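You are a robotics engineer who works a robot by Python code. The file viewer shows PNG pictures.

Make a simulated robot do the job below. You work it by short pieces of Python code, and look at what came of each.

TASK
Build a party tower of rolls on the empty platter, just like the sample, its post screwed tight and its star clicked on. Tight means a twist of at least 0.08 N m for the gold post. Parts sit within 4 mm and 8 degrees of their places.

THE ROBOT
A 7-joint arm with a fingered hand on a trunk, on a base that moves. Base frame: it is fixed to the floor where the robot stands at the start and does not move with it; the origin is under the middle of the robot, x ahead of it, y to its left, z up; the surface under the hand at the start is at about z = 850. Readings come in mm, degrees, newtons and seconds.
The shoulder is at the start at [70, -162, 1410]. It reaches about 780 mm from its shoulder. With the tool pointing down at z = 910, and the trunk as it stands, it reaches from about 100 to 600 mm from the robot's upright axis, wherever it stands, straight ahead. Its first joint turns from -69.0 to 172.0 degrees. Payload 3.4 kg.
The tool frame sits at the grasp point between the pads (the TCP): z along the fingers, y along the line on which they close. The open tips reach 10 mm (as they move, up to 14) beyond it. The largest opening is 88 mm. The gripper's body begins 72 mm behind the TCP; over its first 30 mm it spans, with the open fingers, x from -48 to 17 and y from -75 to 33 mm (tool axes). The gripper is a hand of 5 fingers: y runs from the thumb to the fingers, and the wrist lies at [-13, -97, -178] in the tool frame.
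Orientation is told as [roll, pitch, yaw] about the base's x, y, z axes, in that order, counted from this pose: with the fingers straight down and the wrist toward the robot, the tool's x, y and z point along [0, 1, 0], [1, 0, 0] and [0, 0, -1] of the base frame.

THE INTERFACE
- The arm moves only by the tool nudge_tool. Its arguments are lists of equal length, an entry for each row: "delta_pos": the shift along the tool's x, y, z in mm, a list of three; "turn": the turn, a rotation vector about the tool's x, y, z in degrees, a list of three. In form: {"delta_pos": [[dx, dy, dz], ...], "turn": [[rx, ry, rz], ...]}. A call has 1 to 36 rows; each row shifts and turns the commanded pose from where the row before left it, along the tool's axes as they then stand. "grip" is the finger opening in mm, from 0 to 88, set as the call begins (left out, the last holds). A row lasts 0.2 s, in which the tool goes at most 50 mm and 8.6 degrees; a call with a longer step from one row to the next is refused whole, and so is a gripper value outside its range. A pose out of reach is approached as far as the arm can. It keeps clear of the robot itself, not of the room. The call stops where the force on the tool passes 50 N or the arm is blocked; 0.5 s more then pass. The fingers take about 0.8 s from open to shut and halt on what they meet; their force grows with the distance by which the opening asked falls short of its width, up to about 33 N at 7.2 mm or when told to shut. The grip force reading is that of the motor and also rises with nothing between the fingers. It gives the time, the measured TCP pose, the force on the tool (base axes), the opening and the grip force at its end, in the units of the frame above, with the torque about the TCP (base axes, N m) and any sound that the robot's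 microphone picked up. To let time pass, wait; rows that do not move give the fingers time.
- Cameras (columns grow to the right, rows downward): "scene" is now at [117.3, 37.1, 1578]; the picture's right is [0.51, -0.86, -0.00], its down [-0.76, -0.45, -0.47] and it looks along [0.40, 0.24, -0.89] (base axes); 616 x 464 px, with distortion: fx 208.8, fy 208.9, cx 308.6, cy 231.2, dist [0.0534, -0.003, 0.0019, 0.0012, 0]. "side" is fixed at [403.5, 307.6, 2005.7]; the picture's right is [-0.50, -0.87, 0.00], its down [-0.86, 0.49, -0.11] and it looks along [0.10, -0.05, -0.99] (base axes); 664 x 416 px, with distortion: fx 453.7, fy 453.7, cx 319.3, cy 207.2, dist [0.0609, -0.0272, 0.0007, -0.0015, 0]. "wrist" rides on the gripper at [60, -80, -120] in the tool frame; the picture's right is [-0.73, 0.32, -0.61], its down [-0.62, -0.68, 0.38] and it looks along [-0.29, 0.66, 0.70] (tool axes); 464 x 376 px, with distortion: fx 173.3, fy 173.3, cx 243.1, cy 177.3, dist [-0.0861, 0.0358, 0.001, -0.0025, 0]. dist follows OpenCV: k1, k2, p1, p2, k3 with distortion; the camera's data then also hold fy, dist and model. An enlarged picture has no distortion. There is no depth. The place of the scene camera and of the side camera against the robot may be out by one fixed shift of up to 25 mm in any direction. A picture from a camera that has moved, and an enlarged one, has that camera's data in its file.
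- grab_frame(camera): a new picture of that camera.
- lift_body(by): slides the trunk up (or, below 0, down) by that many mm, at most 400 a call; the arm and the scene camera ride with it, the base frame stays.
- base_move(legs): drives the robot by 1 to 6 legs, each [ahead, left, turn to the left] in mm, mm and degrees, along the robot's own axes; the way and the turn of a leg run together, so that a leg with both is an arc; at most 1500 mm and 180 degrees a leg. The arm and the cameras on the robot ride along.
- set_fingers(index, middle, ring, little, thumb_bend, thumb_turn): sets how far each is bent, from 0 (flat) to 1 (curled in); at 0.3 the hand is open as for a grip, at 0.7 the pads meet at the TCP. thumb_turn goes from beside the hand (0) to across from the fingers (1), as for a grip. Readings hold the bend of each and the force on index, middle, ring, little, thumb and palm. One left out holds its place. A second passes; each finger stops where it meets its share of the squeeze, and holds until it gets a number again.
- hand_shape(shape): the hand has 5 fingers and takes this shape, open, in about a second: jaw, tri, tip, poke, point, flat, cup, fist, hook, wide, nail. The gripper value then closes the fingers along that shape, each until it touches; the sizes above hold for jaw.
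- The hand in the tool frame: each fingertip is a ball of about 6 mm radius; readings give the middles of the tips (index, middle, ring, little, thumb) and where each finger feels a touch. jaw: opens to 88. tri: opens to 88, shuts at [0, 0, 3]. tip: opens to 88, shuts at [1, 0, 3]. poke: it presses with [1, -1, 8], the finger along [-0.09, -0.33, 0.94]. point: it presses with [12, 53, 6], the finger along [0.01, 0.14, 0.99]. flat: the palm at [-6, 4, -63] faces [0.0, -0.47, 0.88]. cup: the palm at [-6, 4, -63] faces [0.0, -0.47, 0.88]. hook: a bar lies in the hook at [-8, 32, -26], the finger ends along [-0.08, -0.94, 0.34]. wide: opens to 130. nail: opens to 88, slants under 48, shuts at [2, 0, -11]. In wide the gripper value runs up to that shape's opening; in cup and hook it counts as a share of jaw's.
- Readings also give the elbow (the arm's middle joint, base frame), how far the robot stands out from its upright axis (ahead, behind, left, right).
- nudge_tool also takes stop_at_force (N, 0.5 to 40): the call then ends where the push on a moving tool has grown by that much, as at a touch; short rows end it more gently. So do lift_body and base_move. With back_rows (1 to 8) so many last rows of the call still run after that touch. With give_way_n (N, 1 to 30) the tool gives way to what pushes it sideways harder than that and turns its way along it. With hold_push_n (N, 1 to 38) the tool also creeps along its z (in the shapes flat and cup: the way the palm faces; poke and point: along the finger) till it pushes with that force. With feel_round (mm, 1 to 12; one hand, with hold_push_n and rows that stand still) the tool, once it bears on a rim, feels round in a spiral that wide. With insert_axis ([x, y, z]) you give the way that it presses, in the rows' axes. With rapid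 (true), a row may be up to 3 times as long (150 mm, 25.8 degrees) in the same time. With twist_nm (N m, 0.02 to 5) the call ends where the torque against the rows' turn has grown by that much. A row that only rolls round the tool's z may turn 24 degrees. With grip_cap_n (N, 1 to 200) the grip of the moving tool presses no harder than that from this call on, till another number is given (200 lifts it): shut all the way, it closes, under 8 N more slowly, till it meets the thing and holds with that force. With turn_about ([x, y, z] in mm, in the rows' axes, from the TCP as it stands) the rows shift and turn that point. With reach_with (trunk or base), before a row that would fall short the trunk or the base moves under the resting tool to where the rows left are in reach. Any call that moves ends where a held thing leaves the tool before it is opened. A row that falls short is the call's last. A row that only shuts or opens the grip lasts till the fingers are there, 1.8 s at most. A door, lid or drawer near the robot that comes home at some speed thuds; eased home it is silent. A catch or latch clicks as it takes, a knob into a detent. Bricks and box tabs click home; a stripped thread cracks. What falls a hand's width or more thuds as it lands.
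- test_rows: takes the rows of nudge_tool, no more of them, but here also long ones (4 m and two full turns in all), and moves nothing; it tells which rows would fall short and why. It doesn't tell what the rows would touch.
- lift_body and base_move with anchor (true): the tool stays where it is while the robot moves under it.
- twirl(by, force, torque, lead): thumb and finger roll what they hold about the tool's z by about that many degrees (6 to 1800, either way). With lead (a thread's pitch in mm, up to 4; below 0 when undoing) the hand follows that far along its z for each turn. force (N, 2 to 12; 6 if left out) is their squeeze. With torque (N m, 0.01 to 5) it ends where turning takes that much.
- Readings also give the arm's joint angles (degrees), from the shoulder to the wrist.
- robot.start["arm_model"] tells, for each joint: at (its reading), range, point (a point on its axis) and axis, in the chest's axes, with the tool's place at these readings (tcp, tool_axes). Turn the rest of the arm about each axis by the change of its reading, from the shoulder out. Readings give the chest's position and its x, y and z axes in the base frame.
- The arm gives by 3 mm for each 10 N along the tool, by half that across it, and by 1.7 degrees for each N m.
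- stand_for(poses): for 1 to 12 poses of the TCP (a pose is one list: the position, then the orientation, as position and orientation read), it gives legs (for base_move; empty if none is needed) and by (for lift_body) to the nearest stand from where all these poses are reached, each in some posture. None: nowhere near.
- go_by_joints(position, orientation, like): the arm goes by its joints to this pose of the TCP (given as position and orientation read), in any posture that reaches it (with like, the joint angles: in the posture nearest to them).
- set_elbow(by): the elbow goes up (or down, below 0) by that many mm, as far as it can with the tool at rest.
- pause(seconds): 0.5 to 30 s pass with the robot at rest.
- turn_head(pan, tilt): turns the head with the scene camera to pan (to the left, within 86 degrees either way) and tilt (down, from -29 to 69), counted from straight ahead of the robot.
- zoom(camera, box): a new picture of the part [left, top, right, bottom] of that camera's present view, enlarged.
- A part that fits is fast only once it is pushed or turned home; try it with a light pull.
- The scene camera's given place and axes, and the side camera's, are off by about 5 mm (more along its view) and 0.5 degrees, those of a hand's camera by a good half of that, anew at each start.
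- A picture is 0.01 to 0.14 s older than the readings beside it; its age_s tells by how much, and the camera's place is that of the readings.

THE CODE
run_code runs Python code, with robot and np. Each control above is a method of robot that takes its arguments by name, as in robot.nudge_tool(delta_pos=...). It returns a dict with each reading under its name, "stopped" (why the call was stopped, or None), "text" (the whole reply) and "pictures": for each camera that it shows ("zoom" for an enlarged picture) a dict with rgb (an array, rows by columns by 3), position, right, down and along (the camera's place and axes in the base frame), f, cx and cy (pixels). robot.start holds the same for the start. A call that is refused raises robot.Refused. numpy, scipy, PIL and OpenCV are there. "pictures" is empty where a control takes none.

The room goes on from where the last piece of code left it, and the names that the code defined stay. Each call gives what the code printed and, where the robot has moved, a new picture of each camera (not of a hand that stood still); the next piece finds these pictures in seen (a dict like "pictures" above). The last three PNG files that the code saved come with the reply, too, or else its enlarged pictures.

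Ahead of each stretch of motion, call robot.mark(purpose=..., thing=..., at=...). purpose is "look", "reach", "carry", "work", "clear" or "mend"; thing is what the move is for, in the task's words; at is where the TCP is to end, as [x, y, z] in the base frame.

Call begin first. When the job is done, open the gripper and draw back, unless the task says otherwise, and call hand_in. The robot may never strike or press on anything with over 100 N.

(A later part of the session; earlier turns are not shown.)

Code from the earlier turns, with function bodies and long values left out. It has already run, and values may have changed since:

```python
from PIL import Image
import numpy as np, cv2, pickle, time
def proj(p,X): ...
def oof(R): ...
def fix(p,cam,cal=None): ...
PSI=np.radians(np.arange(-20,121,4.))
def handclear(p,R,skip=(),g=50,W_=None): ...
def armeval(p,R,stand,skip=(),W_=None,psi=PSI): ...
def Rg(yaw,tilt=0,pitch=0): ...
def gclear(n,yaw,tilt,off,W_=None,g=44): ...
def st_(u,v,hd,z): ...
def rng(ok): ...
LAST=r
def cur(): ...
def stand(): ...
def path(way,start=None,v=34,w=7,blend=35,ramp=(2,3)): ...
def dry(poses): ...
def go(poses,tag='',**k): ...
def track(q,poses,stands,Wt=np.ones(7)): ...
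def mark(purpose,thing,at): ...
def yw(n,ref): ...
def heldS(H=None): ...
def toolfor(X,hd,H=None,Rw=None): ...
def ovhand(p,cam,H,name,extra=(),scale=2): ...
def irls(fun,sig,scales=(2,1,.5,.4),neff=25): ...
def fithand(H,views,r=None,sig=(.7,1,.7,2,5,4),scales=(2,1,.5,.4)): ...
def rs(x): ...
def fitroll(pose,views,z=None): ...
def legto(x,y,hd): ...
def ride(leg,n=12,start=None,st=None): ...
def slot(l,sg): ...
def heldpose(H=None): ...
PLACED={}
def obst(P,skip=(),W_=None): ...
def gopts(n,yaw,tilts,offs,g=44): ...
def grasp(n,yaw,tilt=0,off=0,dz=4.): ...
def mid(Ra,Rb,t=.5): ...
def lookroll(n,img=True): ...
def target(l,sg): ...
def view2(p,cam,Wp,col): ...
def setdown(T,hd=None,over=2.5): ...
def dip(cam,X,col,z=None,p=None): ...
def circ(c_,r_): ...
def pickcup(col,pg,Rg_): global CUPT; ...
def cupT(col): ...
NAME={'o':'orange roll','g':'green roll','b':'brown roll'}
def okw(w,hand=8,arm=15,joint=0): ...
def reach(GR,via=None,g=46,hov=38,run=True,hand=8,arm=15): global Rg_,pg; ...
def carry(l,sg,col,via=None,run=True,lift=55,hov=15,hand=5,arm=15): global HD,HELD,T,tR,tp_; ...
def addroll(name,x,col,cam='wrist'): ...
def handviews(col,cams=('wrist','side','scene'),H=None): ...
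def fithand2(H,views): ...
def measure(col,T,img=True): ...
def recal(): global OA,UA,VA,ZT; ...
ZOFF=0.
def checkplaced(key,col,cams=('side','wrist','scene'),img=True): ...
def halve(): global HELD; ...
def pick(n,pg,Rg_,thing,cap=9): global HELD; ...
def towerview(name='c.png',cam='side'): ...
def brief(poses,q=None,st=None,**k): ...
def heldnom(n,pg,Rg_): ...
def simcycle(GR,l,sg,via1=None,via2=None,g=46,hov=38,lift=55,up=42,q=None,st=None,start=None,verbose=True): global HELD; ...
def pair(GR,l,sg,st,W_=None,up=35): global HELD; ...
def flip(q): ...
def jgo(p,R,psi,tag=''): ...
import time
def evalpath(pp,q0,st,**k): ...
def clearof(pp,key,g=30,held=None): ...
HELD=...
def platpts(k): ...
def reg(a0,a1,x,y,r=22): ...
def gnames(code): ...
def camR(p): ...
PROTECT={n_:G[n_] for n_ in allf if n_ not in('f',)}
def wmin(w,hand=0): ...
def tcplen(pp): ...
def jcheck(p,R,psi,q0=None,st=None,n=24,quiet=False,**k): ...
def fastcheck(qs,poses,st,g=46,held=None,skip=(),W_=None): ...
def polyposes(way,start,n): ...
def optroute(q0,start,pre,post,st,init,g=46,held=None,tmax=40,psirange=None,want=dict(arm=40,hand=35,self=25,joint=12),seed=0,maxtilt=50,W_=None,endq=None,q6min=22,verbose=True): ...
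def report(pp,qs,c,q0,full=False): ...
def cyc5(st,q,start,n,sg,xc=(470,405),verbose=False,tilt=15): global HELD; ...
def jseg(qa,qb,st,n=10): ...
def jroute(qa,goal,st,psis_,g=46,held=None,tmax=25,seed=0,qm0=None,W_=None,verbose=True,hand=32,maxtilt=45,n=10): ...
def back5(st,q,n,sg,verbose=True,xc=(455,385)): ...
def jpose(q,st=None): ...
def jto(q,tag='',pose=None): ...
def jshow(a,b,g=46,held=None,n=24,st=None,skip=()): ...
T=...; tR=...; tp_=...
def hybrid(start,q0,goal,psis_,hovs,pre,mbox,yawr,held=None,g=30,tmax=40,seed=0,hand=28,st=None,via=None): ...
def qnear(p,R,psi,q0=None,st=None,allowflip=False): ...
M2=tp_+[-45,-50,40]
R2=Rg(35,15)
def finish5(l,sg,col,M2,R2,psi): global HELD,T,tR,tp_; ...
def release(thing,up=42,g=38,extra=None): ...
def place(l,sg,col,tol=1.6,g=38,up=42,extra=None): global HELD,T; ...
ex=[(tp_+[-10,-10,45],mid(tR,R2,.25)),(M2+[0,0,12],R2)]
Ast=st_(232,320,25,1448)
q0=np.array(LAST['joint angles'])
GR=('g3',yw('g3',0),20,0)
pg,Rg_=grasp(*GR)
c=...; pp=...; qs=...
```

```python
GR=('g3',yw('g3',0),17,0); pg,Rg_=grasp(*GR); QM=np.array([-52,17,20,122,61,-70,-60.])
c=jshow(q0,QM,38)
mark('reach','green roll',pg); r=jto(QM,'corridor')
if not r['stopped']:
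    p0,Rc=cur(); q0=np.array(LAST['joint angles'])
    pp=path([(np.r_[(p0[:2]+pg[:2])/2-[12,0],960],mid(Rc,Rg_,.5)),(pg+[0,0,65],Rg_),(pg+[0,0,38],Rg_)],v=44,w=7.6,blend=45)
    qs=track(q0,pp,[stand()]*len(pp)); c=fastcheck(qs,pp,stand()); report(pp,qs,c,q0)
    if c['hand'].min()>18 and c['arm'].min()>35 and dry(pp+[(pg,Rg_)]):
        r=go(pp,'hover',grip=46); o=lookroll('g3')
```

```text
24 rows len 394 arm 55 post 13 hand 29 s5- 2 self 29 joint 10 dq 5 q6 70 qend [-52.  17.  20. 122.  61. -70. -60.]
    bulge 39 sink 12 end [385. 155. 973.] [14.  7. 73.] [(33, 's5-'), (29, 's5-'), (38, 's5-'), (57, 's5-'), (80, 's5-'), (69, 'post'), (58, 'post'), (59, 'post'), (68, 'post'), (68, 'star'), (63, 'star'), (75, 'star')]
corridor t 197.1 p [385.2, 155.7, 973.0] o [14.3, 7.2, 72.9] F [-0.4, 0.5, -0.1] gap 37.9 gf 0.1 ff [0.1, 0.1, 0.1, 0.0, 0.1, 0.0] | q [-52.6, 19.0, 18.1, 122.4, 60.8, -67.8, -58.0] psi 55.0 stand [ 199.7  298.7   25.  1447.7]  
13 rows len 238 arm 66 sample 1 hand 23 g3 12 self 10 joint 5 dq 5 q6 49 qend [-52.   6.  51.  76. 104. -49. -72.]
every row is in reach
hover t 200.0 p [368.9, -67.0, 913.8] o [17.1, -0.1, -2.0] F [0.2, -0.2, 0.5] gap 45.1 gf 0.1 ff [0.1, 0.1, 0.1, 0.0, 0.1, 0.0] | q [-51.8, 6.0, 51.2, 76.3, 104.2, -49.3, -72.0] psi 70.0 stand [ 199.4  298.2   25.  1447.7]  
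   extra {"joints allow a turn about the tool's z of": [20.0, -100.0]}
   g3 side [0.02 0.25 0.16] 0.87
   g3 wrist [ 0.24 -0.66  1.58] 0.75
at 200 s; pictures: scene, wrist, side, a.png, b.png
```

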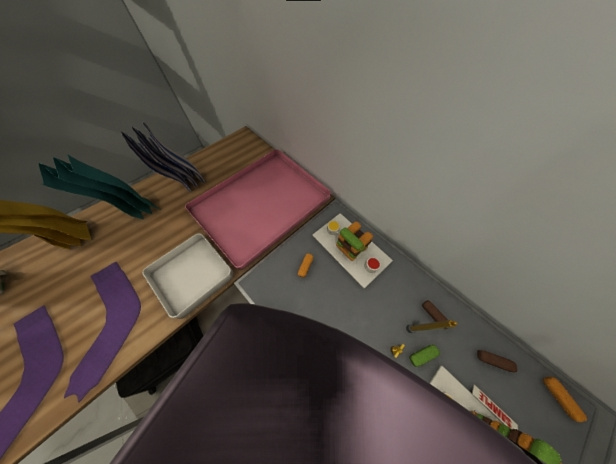

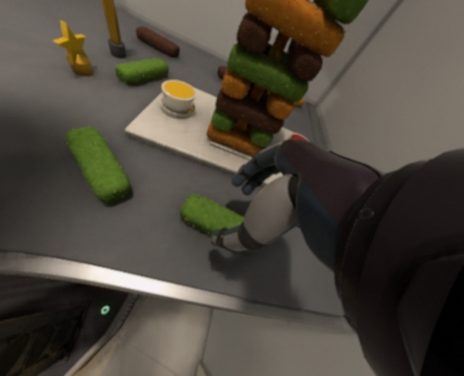

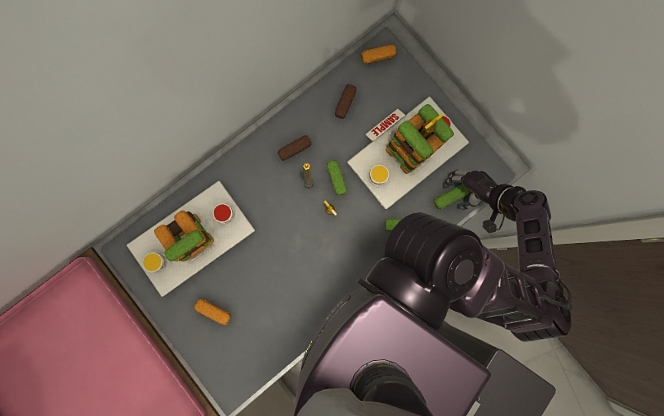

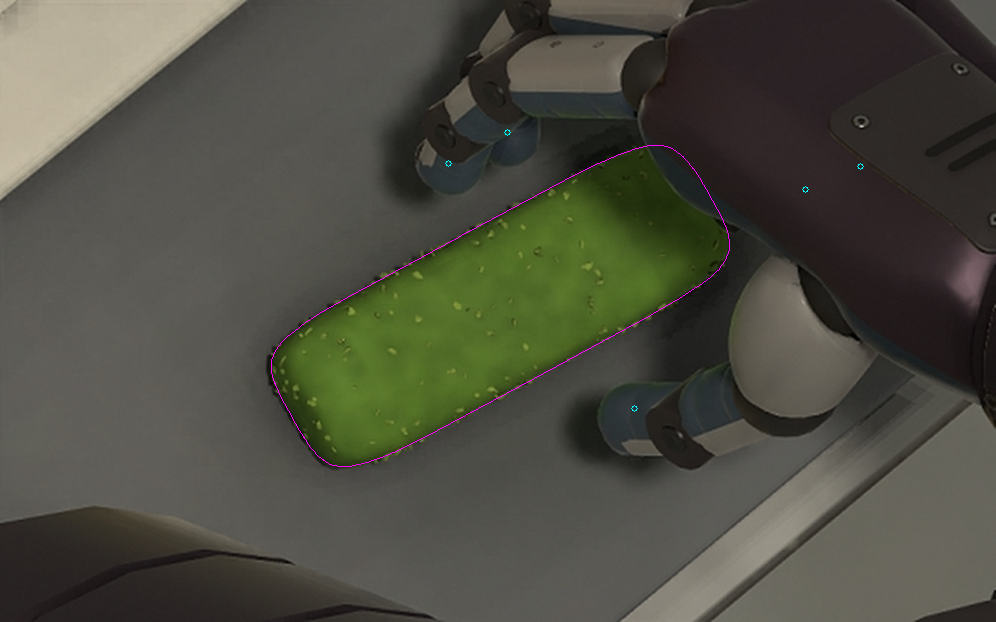

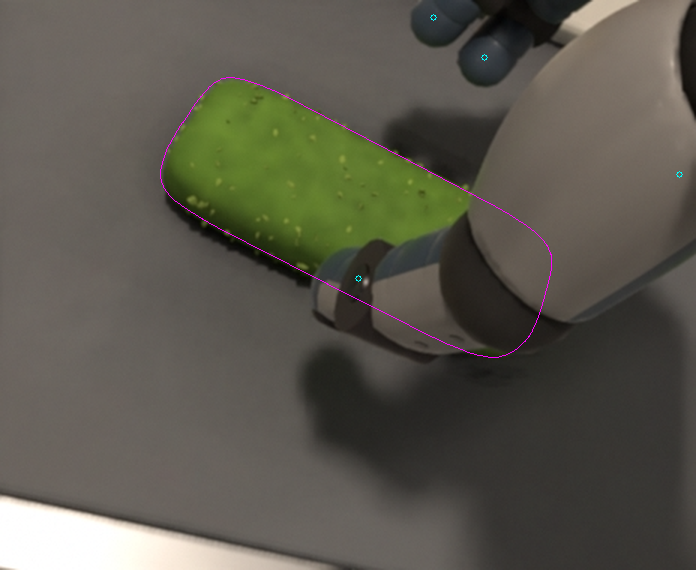

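```python
ok=pick('g3',pg,Rg_,'green roll'); print(ok)
if ok:
    T=slot(5,1); tp_,tR=toolfor(T[:3],T[3]); p0,Rc=cur(); q0=np.array(LAST['joint angles']); print(np.round(tp_),oof(tR),HELD[0])
    M,RM=jpose(QM)
    pp=path([(p0+[0,0,55],Rc),(np.array([362,30,965.]),mid(Rc,RM,.5)),(M,RM)],v=44,w=7.8,blend=35); qs=track(q0,pp,[stand()]*len(pp)); report(pp[2:],qs[2:],fastcheck(qs[2:],pp[2:],stand(),30,heldS()),qs[1])
    for d2,y2,psi in (([-60,-60,55],35,45),([-50,-50,55],30,45),([-60,-70,55],35,55)):
        M2=tp_+d2; R2=Rg(y2,17); qb=qnear(M2,R2,psi); c=jshow(qs[-1],qb,30,heldS())
        pp3=path([(tp_+[-6,-6,42],mid(R2,tR,.9)),(tp_+[0,0,30],tR),(tp_+[0,0,15],tR)],start=(M2,R2),v=25,w=7,blend=12)+[(tp_,tR),(tp_+[0,0,30],tR)]
        q3=track(qb,pp3,[stand()]*len(pp3)); c=fastcheck(q3,pp3,stand(),30,heldS()); print('    rows',np.round(c['hand']),np.round(c['joint']),np.round(c['self']))
```

```text
down t 202.0 p [368.7, -67.0, 876.3] o [17.1, -0.1, -2.0] F [0.0, 0.1, 1.2] gap 45.1 gf 0.1 ff [0.0, 0.1, 0.1, 0.1, 0.1, 0.0] | q [-45.3, 7.6, 51.6, 64.4, 105.4, -50.8, -80.5] psi 64.0 stand [ 199.4  298.2   25.  1447.7]  
   extra {"joints allow a turn about the tool's z of": [30.0, -40.0]}
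   g3 side [-0.02  0.35  0.12] 0.85
   g3 wrist [-1.   -0.16  1.1 ] 0.72
close t 203.5 p [367.8, -66.3, 874.5] o [17.1, -0.1, -2.0] F [0.4, 0.1, 0.7] gap 25.0 gf 8.7 ff [4.6, 3.9, 0.0, 0.0, 8.3, 0.0] | q [-45.2, 7.7, 51.6, 64.2, 105.4, -50.8, -80.6] psi 65.0 stand [ 199.2  298.3   25.  1447.7]  
   extra {'mean force': [0.03, -0.09, 0.08], 'touch': [[7.6, 15.0, 3.7], [-7.0, 14.5, 3.8], None, None, [-0.7, -16.0, 2.8]], "joints allow a turn about the tool's z of": [30.0, -40.0]}
   g3 side [-0.62  0.25 -0.17] 0.77
   g3 wrist [-1.66 -0.28  0.8 ] 0.72
True
[636. 559. 986.] [17.1  -0.1   6.27] [-1.47  0.58  2.41]
12 rows len 207 arm 67 sample 9 hand 49 g2 2 self 11 joint 5 dq 8 q6 51 qend [-53.  20.  18. 122.  62. -67. -58.]
24 rows len 414 arm 40 post 11 hand 23 s5- 22 self 33 joint 13 dq 5 q6 65 qend [ 19.  24. -51. 109.  13. -65.  53.]
    bulge 42 sink 13 end [ 576.  499. 1041.] [17.  0. 35.] [(72, 'sample'), (58, 'star'), (37, 'star'), (38, 'star'), (53, 'post'), (43, 'post'), (43, 'post'), (54, 'post'), (64, 's5-'), (41, 's5-'), (27, 's5-'), (23, 's5-')]
    rows [25. 23. 20. 21. 26. 22. 16. 11. -4. 23.] [15. 14. 12. 11. 10. 11. 13. 14. 17. 11.] [70. 66. 59. 51. 44. 39. 38. 38. 37. 38.]
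24 rows len 429 arm 39 post 11 hand 15 s5- 21 self 33 joint 13 dq 5 q6 67 qend [ 21.  22. -52. 107.  10. -67.  59.]
    bulge 46 sink 16 end [ 586.  509. 1041.] [17. -0. 30.] [(72, 'sample'), (58, 'star'), (35, 'star'), (37, 'star'), (52, 'post'), (42, 'post'), (43, 'post'), (57, 'post'), (56, 's5-'), (33, 's5-'), (17, 's5-'), (17, 's5-')]
    rows [25. 22. 22. 26. 22. 17. 11. -4. 23.] [13. 12. 11.  9. 11. 13. 14. 17. 11.] [67. 62. 54. 46. 41. 40. 40. 39. 40.]
24 rows len 405 arm 43 post 10 hand 27 s5- 22 self 33 joint 13 dq 5 q6 63 qend [ 25.  29. -59. 111.  14. -63.  62.]
    bulge 40 sink 9 end [ 576.  489. 1041.] [17.  0. 35.] [(72, 'sample'), (56, 'star'), (38, 'star'), (47, 'star'), (49, 'post'), (44, 'post'), (48, 'post'), (62, 'post'), (62, 's5-'), (41, 's5-'), (31, 's5-'), (27, 's5-')]
    rows [25. 23. 20. 21. 26. 22. 16. 11. -4. 23.] [17. 15. 13. 11.  9. 10. 12. 13. 16. 10.] [79. 74. 66. 59. 51. 45. 44. 44. 43. 44.]
at 204 s; pictures: scene, wrist, side, 710_zoom.png, 713_zoom.png, 715_zoom.png
```

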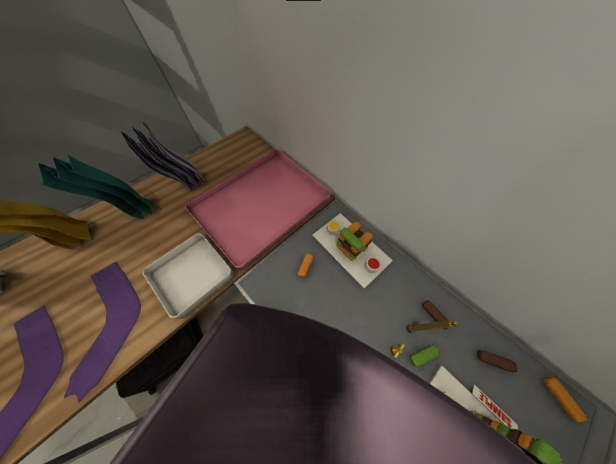

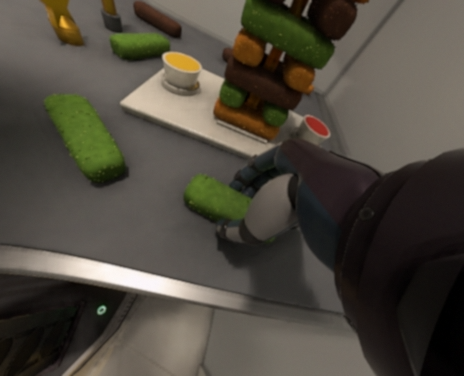

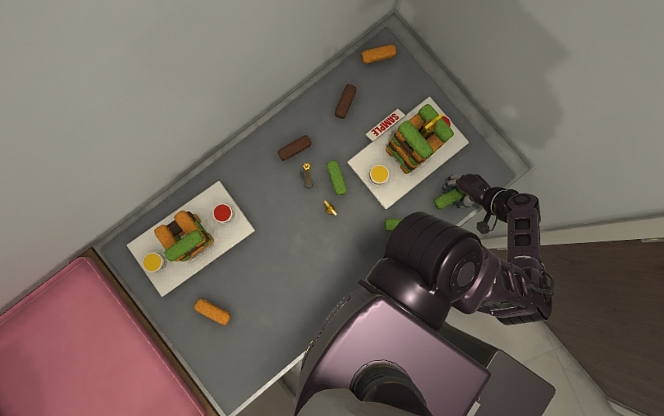

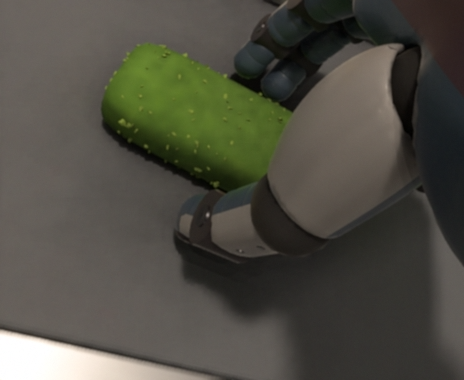

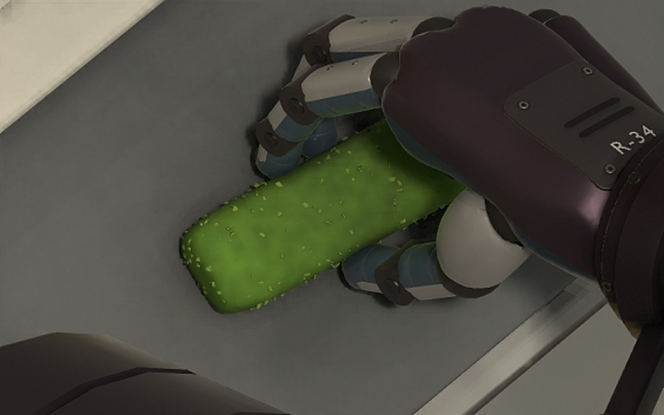

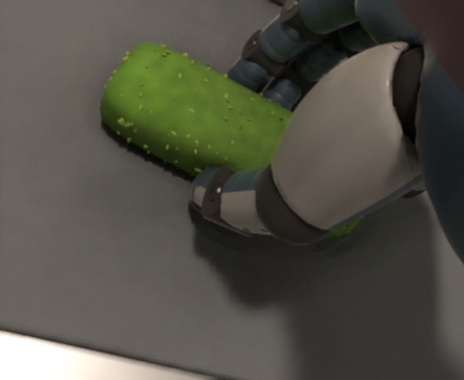

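```python
M2=tp_+[-60,-70,62]; R2=Rg(35,17)
def finish5(l,sg,col,M2,R2,psi,hmin=26):
    global HELD
    qb=qnear(M2,R2,psi); c=jshow(LAST['joint angles'],qb,30,heldS())
    if not(c['hand'].min()>hmin and c['arm'].min()>35 and c['self'].min()>5): print('not run'); return False
    r=jto(qb,'over',(M2,R2))
    if r['stopped'] or not 22<r['finger_gap']<32: return False
    pp3=path([(tp_+[-6,-6,46],mid(R2,tR,.9)),(tp_+[0,0,31],tR),(tp_+[0,0,15],tR)],v=25,w=7,blend=12)
    qs=track(LAST['joint angles'],pp3,[stand()]*len(pp3)); c=fastcheck(qs,pp3,stand(),30,heldS()); report(pp3,qs,c,np.array(LAST['joint angles']))
    if c['hand'].min()>7 and dry(pp3+[(tp_,tR)]):
        r=go(pp3,'hover'); HELD=measure(col,T); return True
    return False
if dry(pp):
    mark('carry','green roll, layer 5',tp_); r=go(pp,'corridor')
    if not r['stopped']: ok=finish5(5,1,'g',M2,R2,55); print(ok)
```

```text
every row is in reach
corridor t 206.9 p [385.2, 151.9, 973.0] o [14.4, 7.1, 73.0] F [-0.7, -0.4, -0.2] gap 24.9 gf 8.9 ff [4.5, 4.1, 0.0, 0.1, 8.5, 0.0] | q [-53.5, 20.5, 17.9, 122.3, 61.9, -66.5, -58.0] psi 59.0 stand [ 199.7  298.6   25.  1447.7]  
   extra {'touch': [[7.3, 14.8, 2.9], [-6.9, 14.9, 3.4], None, None, [0.3, -15.5, 2.6]], "joints allow a turn about the tool's z of": [30.0, -210.0]}
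24 rows len 407 arm 44 post 10 hand 33 s5- 22 self 34 joint 12 dq 5 q6 64 qend [ 25.  29. -59. 112.  15. -64.  62.]
    bulge 41 sink 9 end [ 576.  489. 1048.] [17.  0. 35.] [(73, 'sample'), (58, 'star'), (39, 'star'), (49, 'star'), (49, 'post'), (44, 'post'), (50, 'post'), (64, 'post'), (63, 's5-'), (44, 's5-'), (36, 's5-'), (33, 's5-')]
over t 209.6 p [577.3, 489.7, 1048.5] o [17.0, 0.1, 35.1] F [-0.6, -0.8, -0.2] gap 24.9 gf 9.2 ff [4.4, 3.9, 0.0, 0.1, 8.3, 0.1] | q [23.1, 28.3, -56.6, 112.3, 14.7, -65.1, 59.2] psi 52.0 stand [ 200.1  299.2   25.  1449. ]  
   extra {'touch': [[6.9, 15.2, 2.6], [-6.9, 14.4, 3.4], None, None, [0.2, -16.2, 2.8]]}
8 rows len 108 arm 73 post 3 hand 11 s4- 7 self 42 joint 9 dq 6 q6 65 qend [ 25.   7. -53.  83.  -8. -67.  80.]
every row is in reach
hover t 212.4 p [635.1, 558.3, 1000.8] o [17.2, -0.2, 6.4] F [0.0, -0.3, -0.5] gap 25.7 gf 9.1 ff [4.1, 4.7, 0.0, 0.0, 8.7, 0.1] | q [24.5, 6.9, -52.4, 84.4, -7.9, -68.0, 80.1] psi 37.0 stand [ 201.2  301.    25.  1448.2]  
   extra {'touch': [[7.0, 15.2, 2.8], [-7.4, 14.6, 3.7], None, None, [-0.4, -15.9, 2.5]], "joints allow a turn about the tool's z of": [20.0, -140.0]}
  fit [-0.41 -0.12  0.04 -0.04  0.99  0.64] wrist off [-0.46  0.56 -0.18] [('wrist', 0.83), ('side', 0.89), ('scene', 0.77)] 
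  err u,v,z [-0.67 -1.22 14.78] angles [-0.14  0.89  0.77]
True
at 212 s; pictures: scene, wrist, side, a.png, b.png, c.png
```

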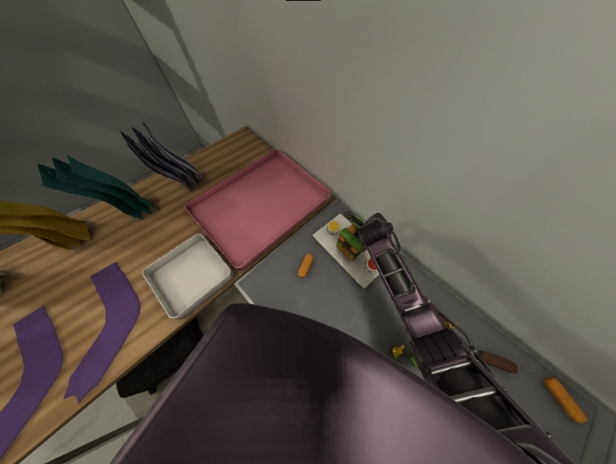

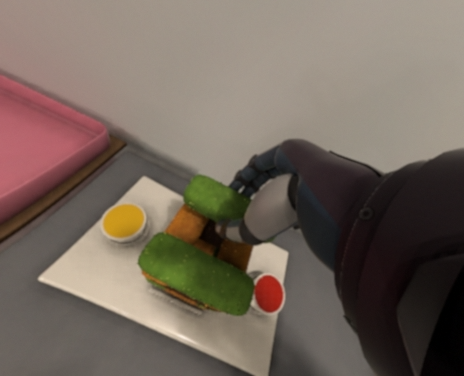

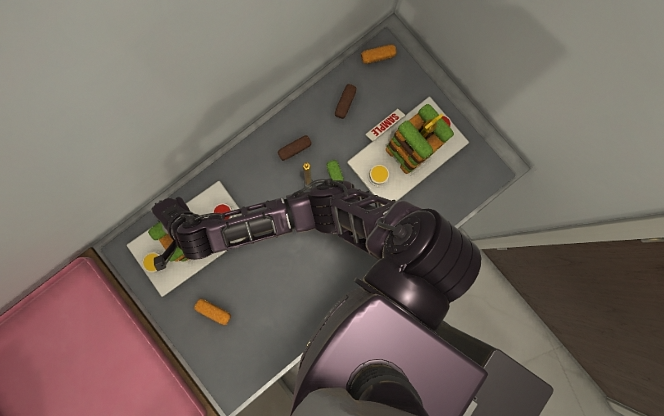

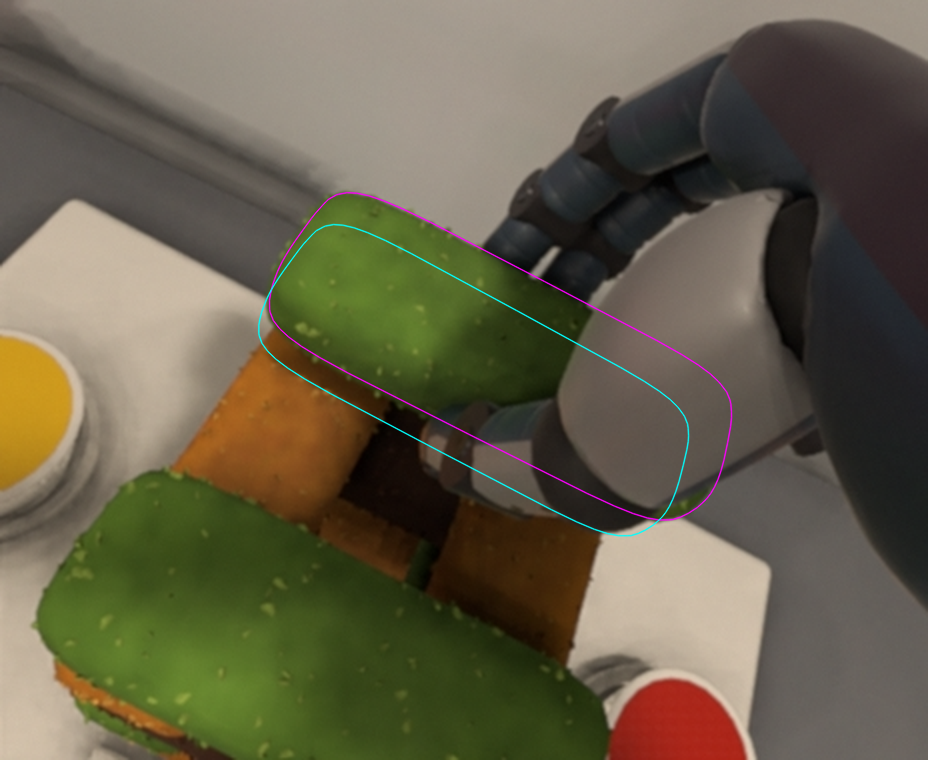

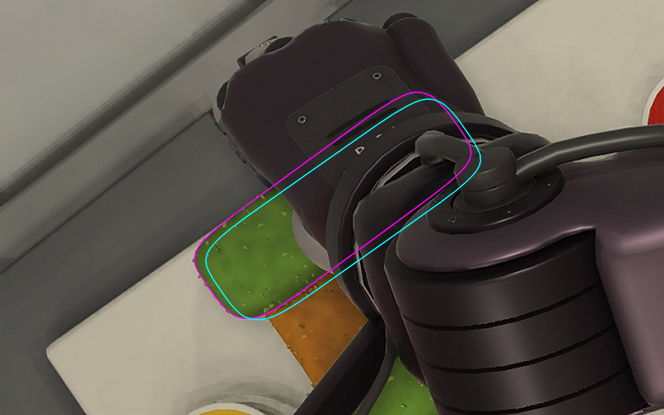

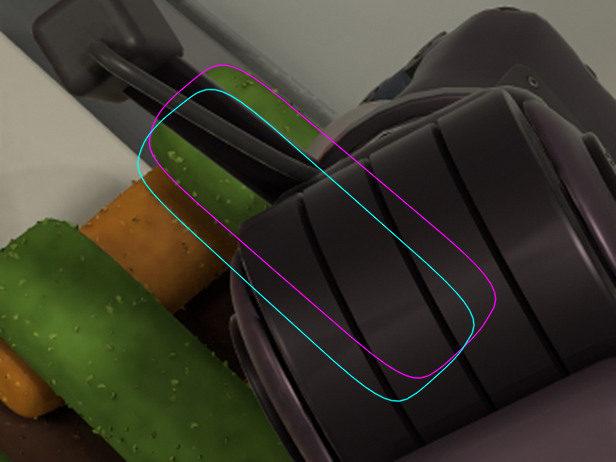

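```python
halve(); ok=place(5,1,'g',up=40,g=37); print(ok)
def gscan(n,yaws,tilts,offs,sts,dz=4,g=44,top=8):
    out=[]
    for st in sts:
      for yaw in yaws:
        for tl in tilts:
          for off in offs:
            px,Rx=grasp(n,yaw,tl,off,dz); hc=min([gclear(n,yaw,tl,off,None,g)]+[handclear(px+[0,0,z_],Rx,(n,),g)[0] for z_ in (25,50)],key=lambda x:x[0])
            e1=armeval(px,Rx,st,(n,)); e2=armeval(px+[0,0,50],Rx,st,(n,))
            if e1 is None or e2 is None: continue
            jm=np.minimum(e1['jm'],e2['jm']); sc=np.minimum(e1['sc'],e2['sc']); cl=np.minimum(e1['cl'],e2['cl']); s_=np.minimum(np.minimum(jm*3,sc+10),cl-8); k=s_.argmax()
            out.append((round(min(s_[k],hc[0]*1.5),1),np.round(st[:3]),round(yaw),tl,off,'psi',round(np.degrees(PSI[k])),rng(s_>12),'joint',round(jm[k]),'self',round(sc[k]),'cl',round(cl[k]),e1['cw'][k],hc[:2]))
    out.sort(key=lambda o:-o[0])
    for o in out[:top]: print(*o)
    return out
print('b2'); gscan('b2',[yw('b2',0)],range(-45,46,5),(-8,0,8),[stand()])
print('b2 A'); gscan('b2',[yw('b2',0)],range(-45,46,5),(-8,0,8),[Ast])
print('b1'); gscan('b1',[yw('b1',0)],range(-50,46,5),(-8,0,8,14),[stand()])
print('b1 A'); _=gscan('b1',[yw('b1',0)],range(-50,46,5),(-8,0,8,14),[Ast])
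```

```text
set t 213.9 p [635.1, 560.8, 987.2] o [17.2, -0.2, 5.9] F [-0.6, 0.3, 0.7] gap 25.9 gf 8.9 ff [4.4, 4.6, 0.1, 0.1, 8.8, 0.0] | q [24.1, 5.9, -52.4, 80.8, -9.3, -65.3, 81.2] psi 36.0 stand [ 201.   300.8   25.  1448.2] STOP: stopped in row 4: the force on the tool changed by as much as was asked; the commanded pose now lies on the row's line, as far along as the tool got
   extra {'touch': [[7.0, 14.5, 3.3], [-6.5, 14.6, 2.1], None, None, [0.0, -15.9, 3.6]], "joints allow a turn about the tool's z of": [30.0, -140.0], 'stopped in row 4': "the force on the tool changed by as much as was asked; the commanded pose now lies on the row's line, as far along as the tool got"}
  fit [-0.65  0.5  -0.01 -1.09  1.45 -0.57] wrist off [-1.06  0.38 -0.14] [('wrist', 0.87), ('side', 0.89), ('scene', 0.75)] 
  err u,v,z [-0.94  0.62  1.23] angles [-1.15  1.81 -0.78]
release t 216.2 p [637.0, 559.8, 1028.7] o [17.3, -0.2, 5.7] F [-1.0, 0.3, -0.1] gap 36.1 gf 0.1 ff [0.0, 0.0, 0.0, 0.0, 0.0, 0.0] | q [25.0, 6.7, -50.8, 89.1, -7.2, -73.2, 78.1] psi 35.0 stand [ 201.2  301.    25.  1448.2]  
   extra {"joints allow a turn about the tool's z of": [10.0, -80.0]}
  placed s5+ side [-0.52  0.67 -0.02 -0.08] 0.85 70
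  placed s5+ wrist [-1.9   0.37 -0.05 -0.14] 0.75 177
  placed s5+ scene [-0.4   0.17  0.03 -0.15] 0.84 92
True
b2
37.4 [201. 301.  25.] 0 -45 8 psi -8 -20..12 joint 16 self 27 cl 46 post (np.float64(31.7), 'own')
32.9 [201. 301.  25.] 0 -45 0 psi -12 -20..12 joint 15 self 25 cl 41 post (np.float64(29.3), 'own')
31.0 [201. 301.  25.] 0 -40 8 psi -16 -20..16 joint 13 self 21 cl 39 post (28.8, 'post')
28.3 [201. 301.  25.] 0 -45 -8 psi -20 -20..16 joint 11 self 18 cl 37 post (22.9, 'post')
25.5 [201. 301.  25.] 0 -40 0 psi -20 -20..12 joint 11 self 18 cl 33 post (21.7, 'post')
20.5 [201. 301.  25.] 0 -35 8 psi -20 -20..4 joint 10 self 18 cl 28 post (20.0, 'post')
17.5 [201. 301.  25.] 0 -40 -8 psi -20 -20..0 joint 11 self 19 cl 25 post (14.8, 'post')
14.1 [201. 301.  25.] 0 35 -8 psi -20 -20..56 joint 19 self 37 cl 32 sample (np.float64(9.4), 'own')
b2 A
43.4 [176. 354.  25.] 0 -45 8 psi -8 -20..28 joint 20 self 33 cl 53 post (np.float64(31.7), 'own')
37.6 [176. 354.  25.] 0 -45 0 psi -12 -20..32 joint 18 self 31 cl 46 post (np.float64(29.3), 'own')
33.5 [176. 354.  25.] 0 -40 8 psi -20 -20..36 joint 13 self 24 cl 41 post (28.8, 'post')
29.6 [176. 354.  25.] 0 -45 -8 psi -20 -20..32 joint 13 self 25 cl 38 post (22.9, 'post')
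25.5 [176. 354.  25.] 0 -40 0 psi -20 -20..28 joint 13 self 24 cl 33 post (21.7, 'post')
20.5 [176. 354.  25.] 0 -35 8 psi -20 -20..20 joint 13 self 24 cl 28 post (20.0, 'post')
17.5 [176. 354.  25.] 0 -40 -8 psi -20 -20..16 joint 13 self 25 cl 25 post (14.8, 'post')
14.1 [176. 354.  25.] 0 35 -8 psi -20 -20..119 joint 15 self 51 cl 32 sample (np.float64(9.4), 'own')
b1
19.8 [201. 301.  25.] 37 -50 14 psi -20 -20..56 joint 17 self 34 cl 28 sample (13.2, 'platterB')
15.4 [201. 301.  25.] 37 -50 8 psi -20 -20..48 joint 17 self 35 cl 23 sample (13.2, 'platterB')
11.2 [201. 301.  25.] 37 -45 14 psi -4 - joint 24 self 46 cl 19 sample (21.0, 'sample')
9.2 [201. 301.  25.] 37 -50 0 psi -20 - joint 18 self 37 cl 17 sample (13.2, 'platterB')
6.7 [201. 301.  25.] 37 -45 8 psi -16 - joint 20 self 39 cl 15 sample (16.6, 'sample')
3.4 [201. 301.  25.] 37 -50 -8 psi -20 - joint 19 self 39 cl 11 sample (13.2, 'platterB')
2.4 [201. 301.  25.] 37 -40 14 psi -20 - joint 18 self 37 cl 10 sample (12.2, 'sample')
1.2 [201. 301.  25.] 37 -45 0 psi -20 - joint 19 self 39 cl 9 sample (11.0, 'sample')
b1 A
19.8 [176. 354.  25.] 37 -50 14 psi -20 -20..119 joint 22 self 48 cl 28 sample (13.2, 'platterB')
15.4 [176. 354.  25.] 37 -50 8 psi -20 -20..119 joint 21 self 50 cl 23 sample (13.2, 'platterB')
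11.2 [176. 354.  25.] 37 -45 14 psi -20 - joint 25 self 50 cl 19 sample (21.0, 'sample')
9.2 [176. 354.  25.] 37 -50 0 psi -20 - joint 18 self 52 cl 17 sample (13.2, 'platterB')
6.7 [176. 354.  25.] 37 -45 8 psi -20 - joint 26 self 52 cl 15 sample (16.6, 'sample')
3.4 [176. 354.  25.] 37 -50 -8 psi -20 - joint 16 self 54 cl 11 sample (13.2, 'platterB')
2.4 [176. 354.  25.] 37 -40 14 psi -20 - joint 26 self 52 cl 10 sample (12.2, 'sample')
1.2 [176. 354.  25.] 37 -45 0 psi 56 - joint 50 self 83 cl 9 sample (11.0, 'sample')
at 216 s; pictures: scene, wrist, side, a.png, b.png
```

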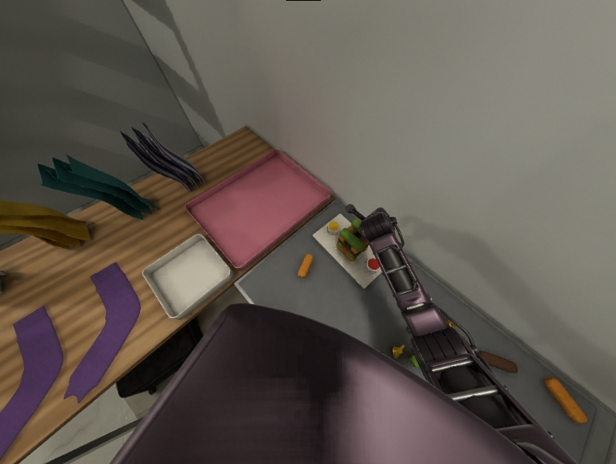

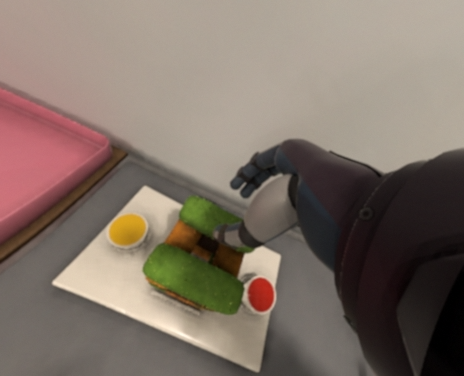

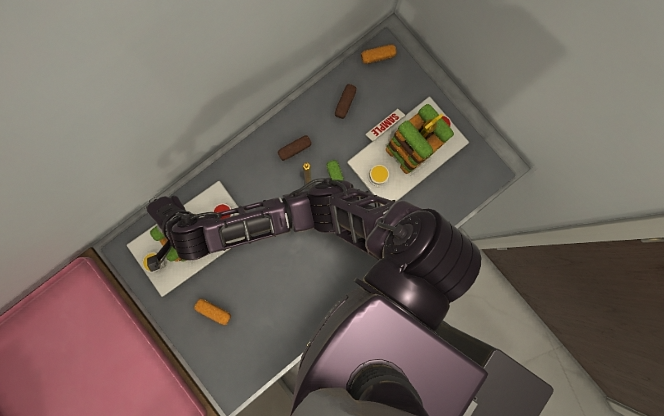

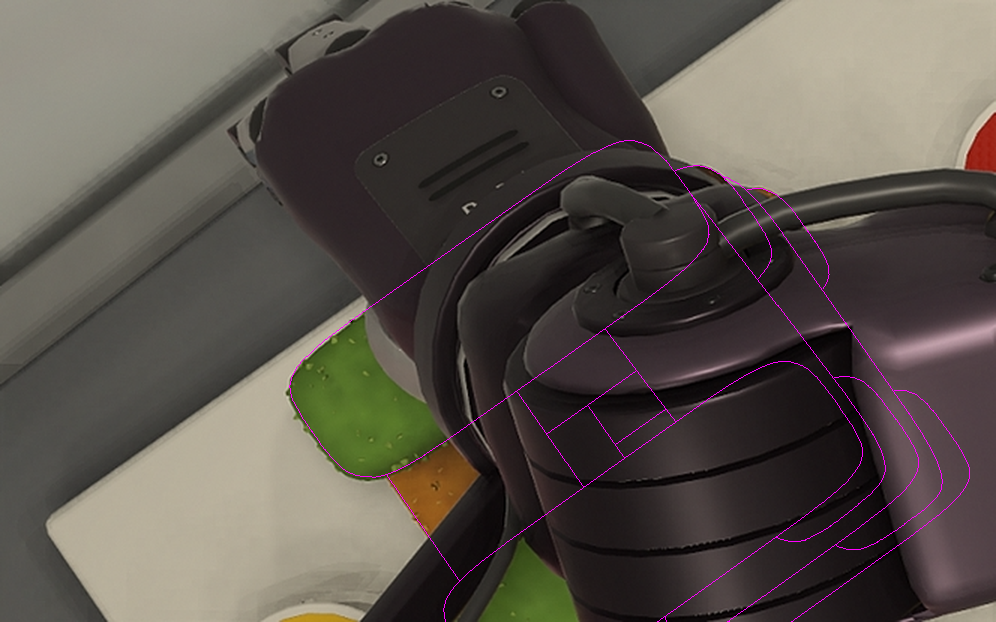

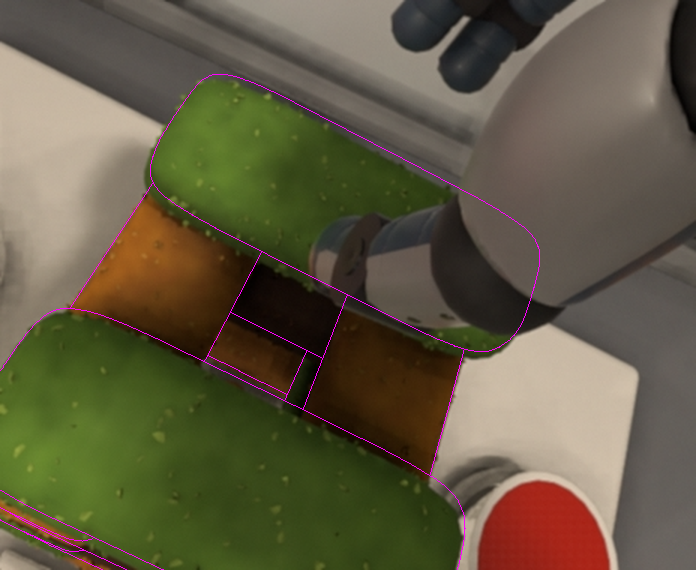

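```python
for tl in range(-40,36,10):
    px,Rx=grasp('b1',yw('b1',0),tl,0); row=[tl,gclear('b1',yw('b1',0),tl,0)[:2]]
    e1=armeval(px,Rx,stand(),('b1',))
    if e1 is None: print(row,'far'); continue
    print(row,[(round(np.degrees(PSI[k])),round(e1['cl'][k]),e1['cw'][k],round(e1['jm'][k])) for k in (5,15,25,34)])
sts=[st_(u,v,hd,1448) for u in (255,) for v in (240,200,160,120,80) for hd in (15,30,45)]
print('b1'); _=gscan('b1',[yw('b1',0)],range(-10,31,10),(-8,0),sts,top=14)
```

```text
[-40, (3.9, 'sample')] [(0, 2, 'sample', 31), (40, 2, 'sample', 49), (80, -8, 'sample', 55), (116, -8, 'sample', 40)]
[-30, (-2.9, 'sample')] [(0, -6, 'sample', 33), (40, -19, 'sample', 51), (80, -27, 'sample', 60), (116, -19, 'sample', 52)]
[-20, (6.4, 'sample')] [(0, -21, 'sample', 37), (40, -28, 'sample', 53), (80, -30, 'sstar', 61), (116, -12, 'sstar', 55)]
[-10, (20.9, 'sample')] [(0, -17, 'sample', 31), (40, -19, 'sstar', 48), (80, -35, 'sstar', 54), (116, -4, 'sstar', 1)]
[0, (np.float64(27.0), 'own')] [(0, -7, 'sample', 24), (40, -23, 'sstar', 39), (80, -16, 'sstar', 37), (116, 4, 'sstar', -7)]
[10, (np.float64(22.2), 'own')] far
[20, (np.float64(16.3), 'own')] far
[30, (np.float64(9.5), 'own')] far
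b1
33.3 [232. 160.  45.] 37 10 -8 psi 120 88..119 joint 16 self 108 cl 41 sample (np.float64(22.2), 'own')
29.8 [232. 160.  30.] 37 10 -8 psi 112 84..116 joint 13 self 120 cl 38 sample (np.float64(22.2), 'own')
29.7 [225. 200.  45.] 37 10 -8 psi 120 119..119 joint 10 self 105 cl 38 sstar (np.float64(22.2), 'own')
29.3 [232. 160.  15.] 37 10 -8 psi 120 88..119 joint 12 self 103 cl 37 sample (np.float64(22.2), 'own')
29.2 [225. 200.  30.] 37 10 -8 psi 120 100..119 joint 13 self 122 cl 37 sstar (np.float64(22.2), 'own')
28.6 [232. 160.  45.] 37 10 0 psi 116 92..119 joint 12 self 106 cl 37 sample (np.float64(22.2), 'own')
27.2 [225. 200.  45.] 37 10 0 psi 120 116..119 joint 14 self 105 cl 35 sstar (np.float64(22.2), 'own')
27.2 [238. 121.  45.] 37 10 -8 psi 108 76..112 joint 16 self 105 cl 35 sample (np.float64(22.2), 'own')
26.5 [225. 200.  30.] 37 10 0 psi 120 116..119 joint 17 self 122 cl 34 sample (np.float64(22.2), 'own')
26.2 [238. 121.  45.] 37 0 -8 psi 120 88..119 joint 37 self 114 cl 34 sample (np.float64(27.0), 'own')
26.2 [238. 121.  45.] 37 10 0 psi 104 80..104 joint 11 self 103 cl 34 sample (np.float64(22.2), 'own')
25.0 [232. 160.  30.] 37 20 -8 psi 96 80..119 joint 9 self 113 cl 34 sstar (np.float64(16.7), 'own')
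25.0 [238. 121.  45.] 37 20 -8 psi 120 68..119 joint 18 self 111 cl 47 sample (np.float64(16.7), 'own')
24.6 [238. 121.  30.] 37 0 -8 psi 120 108..119 joint 40 self 119 cl 33 sample (np.float64(27.0), 'own')
at 216 s; pictures: none, as the robot has not moved
```

```python
def umax(hd): a=np.radians(hd-9.5); return min(258,268+20*np.cos(a)-125*abs(np.sin(a)))
def score(p,R,st,skip=(),up=45,W_=None):
    e1=armeval(p,R,st,skip,W_); e2=armeval(p+[0,0,up],R,st,skip,W_)
    if e1 is None or e2 is None: return -99,0
    jm=np.minimum(e1['jm'],e2['jm']); sc=np.minimum(e1['sc'],e2['sc']); cl=np.minimum(e1['cl'],e2['cl']); s_=np.minimum(np.minimum(jm*3,sc+10),cl-8); k=s_.argmax()
    return round(float(s_[k])),round(np.degrees(PSI[k]))
def placepose(GRx,l,sg):
    px,Rx=grasp(*GRx); H=heldnom(GRx[0],px,Rx); Tx=slot(l,sg); return toolfor(Tx[:3],Tx[3] if l%2==1 else Tx[3]+180,H)
out=[]; t0=time.time()
for hd in (0,12,25,38):
  for v in (40,80,120,160,200):
    for z in (1448,1400):
        st=st_(umax(hd),v,hd,z)
        b1=max((score(*grasp('b1',yw('b1',0),tl,-8),st,('b1',))+(tl,) for tl in (0,10,20)))
        o1=max((score(*grasp('o1',yw('o1',0),tl,of),st,('o1',))+(tl,of) for tl in (10,18,25) for of in (0,10)))
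        p6=score(*placepose(('b1',yw('b1',0),b1[2],-8),6,1),st,up=30); p7=score(*placepose(('o1',yw('o1',0),o1[2],o1[3]),7,-1),st,up=25)
        print(np.round(st),'b1',b1,'p6',p6,'o1',o1,'p7',p7)
print(time.time()-t0)
```

```text
[ 248.   82.    0. 1448.] b1 (18, 68, 20) p6 (-99, 0) o1 (31, 36, 18, 0) p7 (-99, 0)
[ 248.   82.    0. 1400.] b1 (12, 52, 20) p6 (-99, 0) o1 (31, 32, 18, 0) p7 (-99, 0)
[ 241.  121.    0. 1448.] b1 (21, 108, 10) p6 (-99, 0) o1 (31, 56, 18, 0) p7 (-99, 0)
[ 241.  121.    0. 1400.] b1 (13, 68, 20) p6 (-99, 0) o1 (30, 44, 25, 10) p7 (-99, 0)
[ 235.  161.    0. 1448.] b1 (13, 108, 10) p6 (-99, 0) o1 (28, 120, 10, 0) p7 (-99, 0)
[ 235.  161.    0. 1400.] b1 (26, 108, 20) p6 (-99, 0) o1 (30, 64, 18, 0) p7 (-48, 60)
[ 228.  200.    0. 1448.] b1 (0, 120, 0) p6 (-99, 0) o1 (-99, 0, 25, 10) p7 (-22, 88)
[ 228.  200.    0. 1400.] b1 (14, 112, 10) p6 (-99, 0) o1 (34, 120, 18, 0) p7 (-18, 76)
[ 221.  240.    0. 1448.] b1 (-12, 112, 0) p6 (-99, 0) o1 (-99, 0, 25, 10) p7 (-3, 100)
[ 221.  240.    0. 1400.] b1 (-3, 116, 10) p6 (-99, 0) o1 (1, 120, 10, 0) p7 (-9, 84)
[ 248.   82.   12. 1448.] b1 (17, 56, 20) p6 (-99, 0) o1 (32, 36, 18, 0) p7 (-99, 0)
[ 248.   82.   12. 1400.] b1 (12, 48, 20) p6 (-99, 0) o1 (31, 32, 18, 0) p7 (-99, 0)
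[ 241.  121.   12. 1448.] b1 (21, 120, 10) p6 (-99, 0) o1 (32, 52, 18, 0) p7 (-99, 0)
[ 241.  121.   12. 1400.] b1 (13, 64, 20) p6 (-99, 0) o1 (31, 44, 18, 0) p7 (-40, 68)
[ 235.  161.   12. 1448.] b1 (29, 120, 10) p6 (-99, 0) o1 (35, 120, 10, 10) p7 (-47, 64)
[ 235.  161.   12. 1400.] b1 (23, 120, 10) p6 (-99, 0) o1 (30, 60, 18, 0) p7 (-7, 80)
[ 228.  200.   12. 1448.] b1 (12, 120, 0) p6 (-99, 0) o1 (21, 120, 10, 10) p7 (-10, 88)
[ 228.  200.   12. 1400.] b1 (22, 112, 10) p6 (-99, 0) o1 (41, 120, 10, 0) p7 (-2, 100)
[ 221.  240.   12. 1448.] b1 (0, 116, 0) p6 (4, 88) o1 (-99, 0, 25, 10) p7 (23, 84)
[ 221.  240.   12. 1400.] b1 (5, 112, 10) p6 (3, 84) o1 (19, 120, 10, 0) p7 (8, 112)
[ 244.   81.   25. 1448.] b1 (17, 56, 20) p6 (-99, 0) o1 (31, 40, 18, 0) p7 (-99, 0)
[ 244.   81.   25. 1400.] b1 (13, 48, 20) p6 (-99, 0) o1 (30, 32, 25, 10) p7 (-15, 76)
[ 237.  121.   25. 1448.] b1 (25, 120, 20) p6 (-99, 0) o1 (34, 56, 18, 0) p7 (0, 92)
[ 237.  121.   25. 1400.] b1 (15, 64, 20) p6 (-99, 0) o1 (31, 48, 18, 0) p7 (6, 84)
[ 231.  160.   25. 1448.] b1 (30, 116, 10) p6 (-99, 0) o1 (38, 120, 10, 10) p7 (4, 88)
[ 231.  160.   25. 1400.] b1 (24, 116, 10) p6 (-99, 0) o1 (31, 68, 18, 0) p7 (17, 108)
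[ 224.  200.   25. 1448.] b1 (27, 120, 10) p6 (-99, 0) o1 (25, 112, 10, 10) p7 (15, 108)
[ 224.  200.   25. 1400.] b1 (29, 120, 10) p6 (25, 88) o1 (44, 120, 10, 0) p7 (17, 120)
[ 217.  239.   25. 1448.] b1 (6, 116, 0) p6 (42, 84) o1 (5, 120, 10, 10) p7 (23, 120)
[ 217.  239.   25. 1400.] b1 (7, 108, 10) p6 (33, 40) o1 (22, 120, 10, 10) p7 (12, 120)
[ 216.   77.   38. 1448.] b1 (26, 120, 0) p6 (-99, 0) o1 (33, 48, 18, 0) p7 (13, 80)
[ 216.   77.   38. 1400.] b1 (14, 56, 20) p6 (-99, 0) o1 (31, 40, 18, 0) p7 (20, 92)
[ 210.  116.   38. 1448.] b1 (33, 120, 20) p6 (-99, 0) o1 (34, 68, 18, 0) p7 (30, 100)
[ 210.  116.   38. 1400.] b1 (24, 120, 20) p6 (-99, 0) o1 (31, 56, 18, 0) p7 (32, 116)
[ 203.  156.   38. 1448.] b1 (30, 120, 10) p6 (-99, 0) o1 (36, 116, 10, 10) p7 (30, 116)
[ 203.  156.   38. 1400.] b1 (31, 120, 10) p6 (33, 44) o1 (42, 120, 10, 10) p7 (25, 120)
[ 196.  195.   38. 1448.] b1 (17, 120, 10) p6 (33, 12) o1 (13, 120, 10, 10) p7 (29, 120)
[ 196.  195.   38. 1400.] b1 (17, 120, 0) p6 (63, 76) o1 (30, 120, 10, 10) p7 (18, 120)
[ 190.  235.   38. 1448.] b1 (8, 120, 0) p6 (63, 52) o1 (-99, 0, 25, 10) p7 (37, 120)
[ 190.  235.   38. 1400.] b1 (6, 120, 0) p6 (63, 64) o1 (6, 120, 10, 10) p7 (13, 120)
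5.893892049789429
at 216 s; pictures: none, as the robot has not moved
```

```python
ps0=fix(robot.start['pictures']['side'],'side'); print(robot.start['chest position'],robot.start['stands out'])
def boxpts(c,hs_,zs):
    P=[]
    for z in zs:
        for t in np.linspace(-1,1,15):
            P+=[[c[0]+hs_[0],c[1]+t*hs_[1],z],[c[0]-hs_[0],c[1]+t*hs_[1],z],[c[0]+t*hs_[0],c[1]+hs_[1],z],[c[0]+t*hs_[0],c[1]-hs_[1],z]]
    return np.array(P,float)
uv=proj(ps0,boxpts((-110,0),(90,125),(300,850)))
im=cv2.resize(robot.start['pictures']['side']['rgb'][220:416,340:664],None,fx=4,fy=4,interpolation=cv2.INTER_CUBIC)
im=np.clip((im/255.)**.6*255,0,255).astype(np.uint8)
for i,(u,v) in enumerate(uv): cv2.circle(im,(int((u-340+.5)*4),int((v-220+.5)*4)),2,(0,255,255) if i<60 else (255,0,255),-1)
Image.fromarray(im).save('a.png')
```

```text
[0.1, -1.9, 1410.6] [551.0, 261.0, 261.0, 313.0]
at 216 s; pictures: a.png
```

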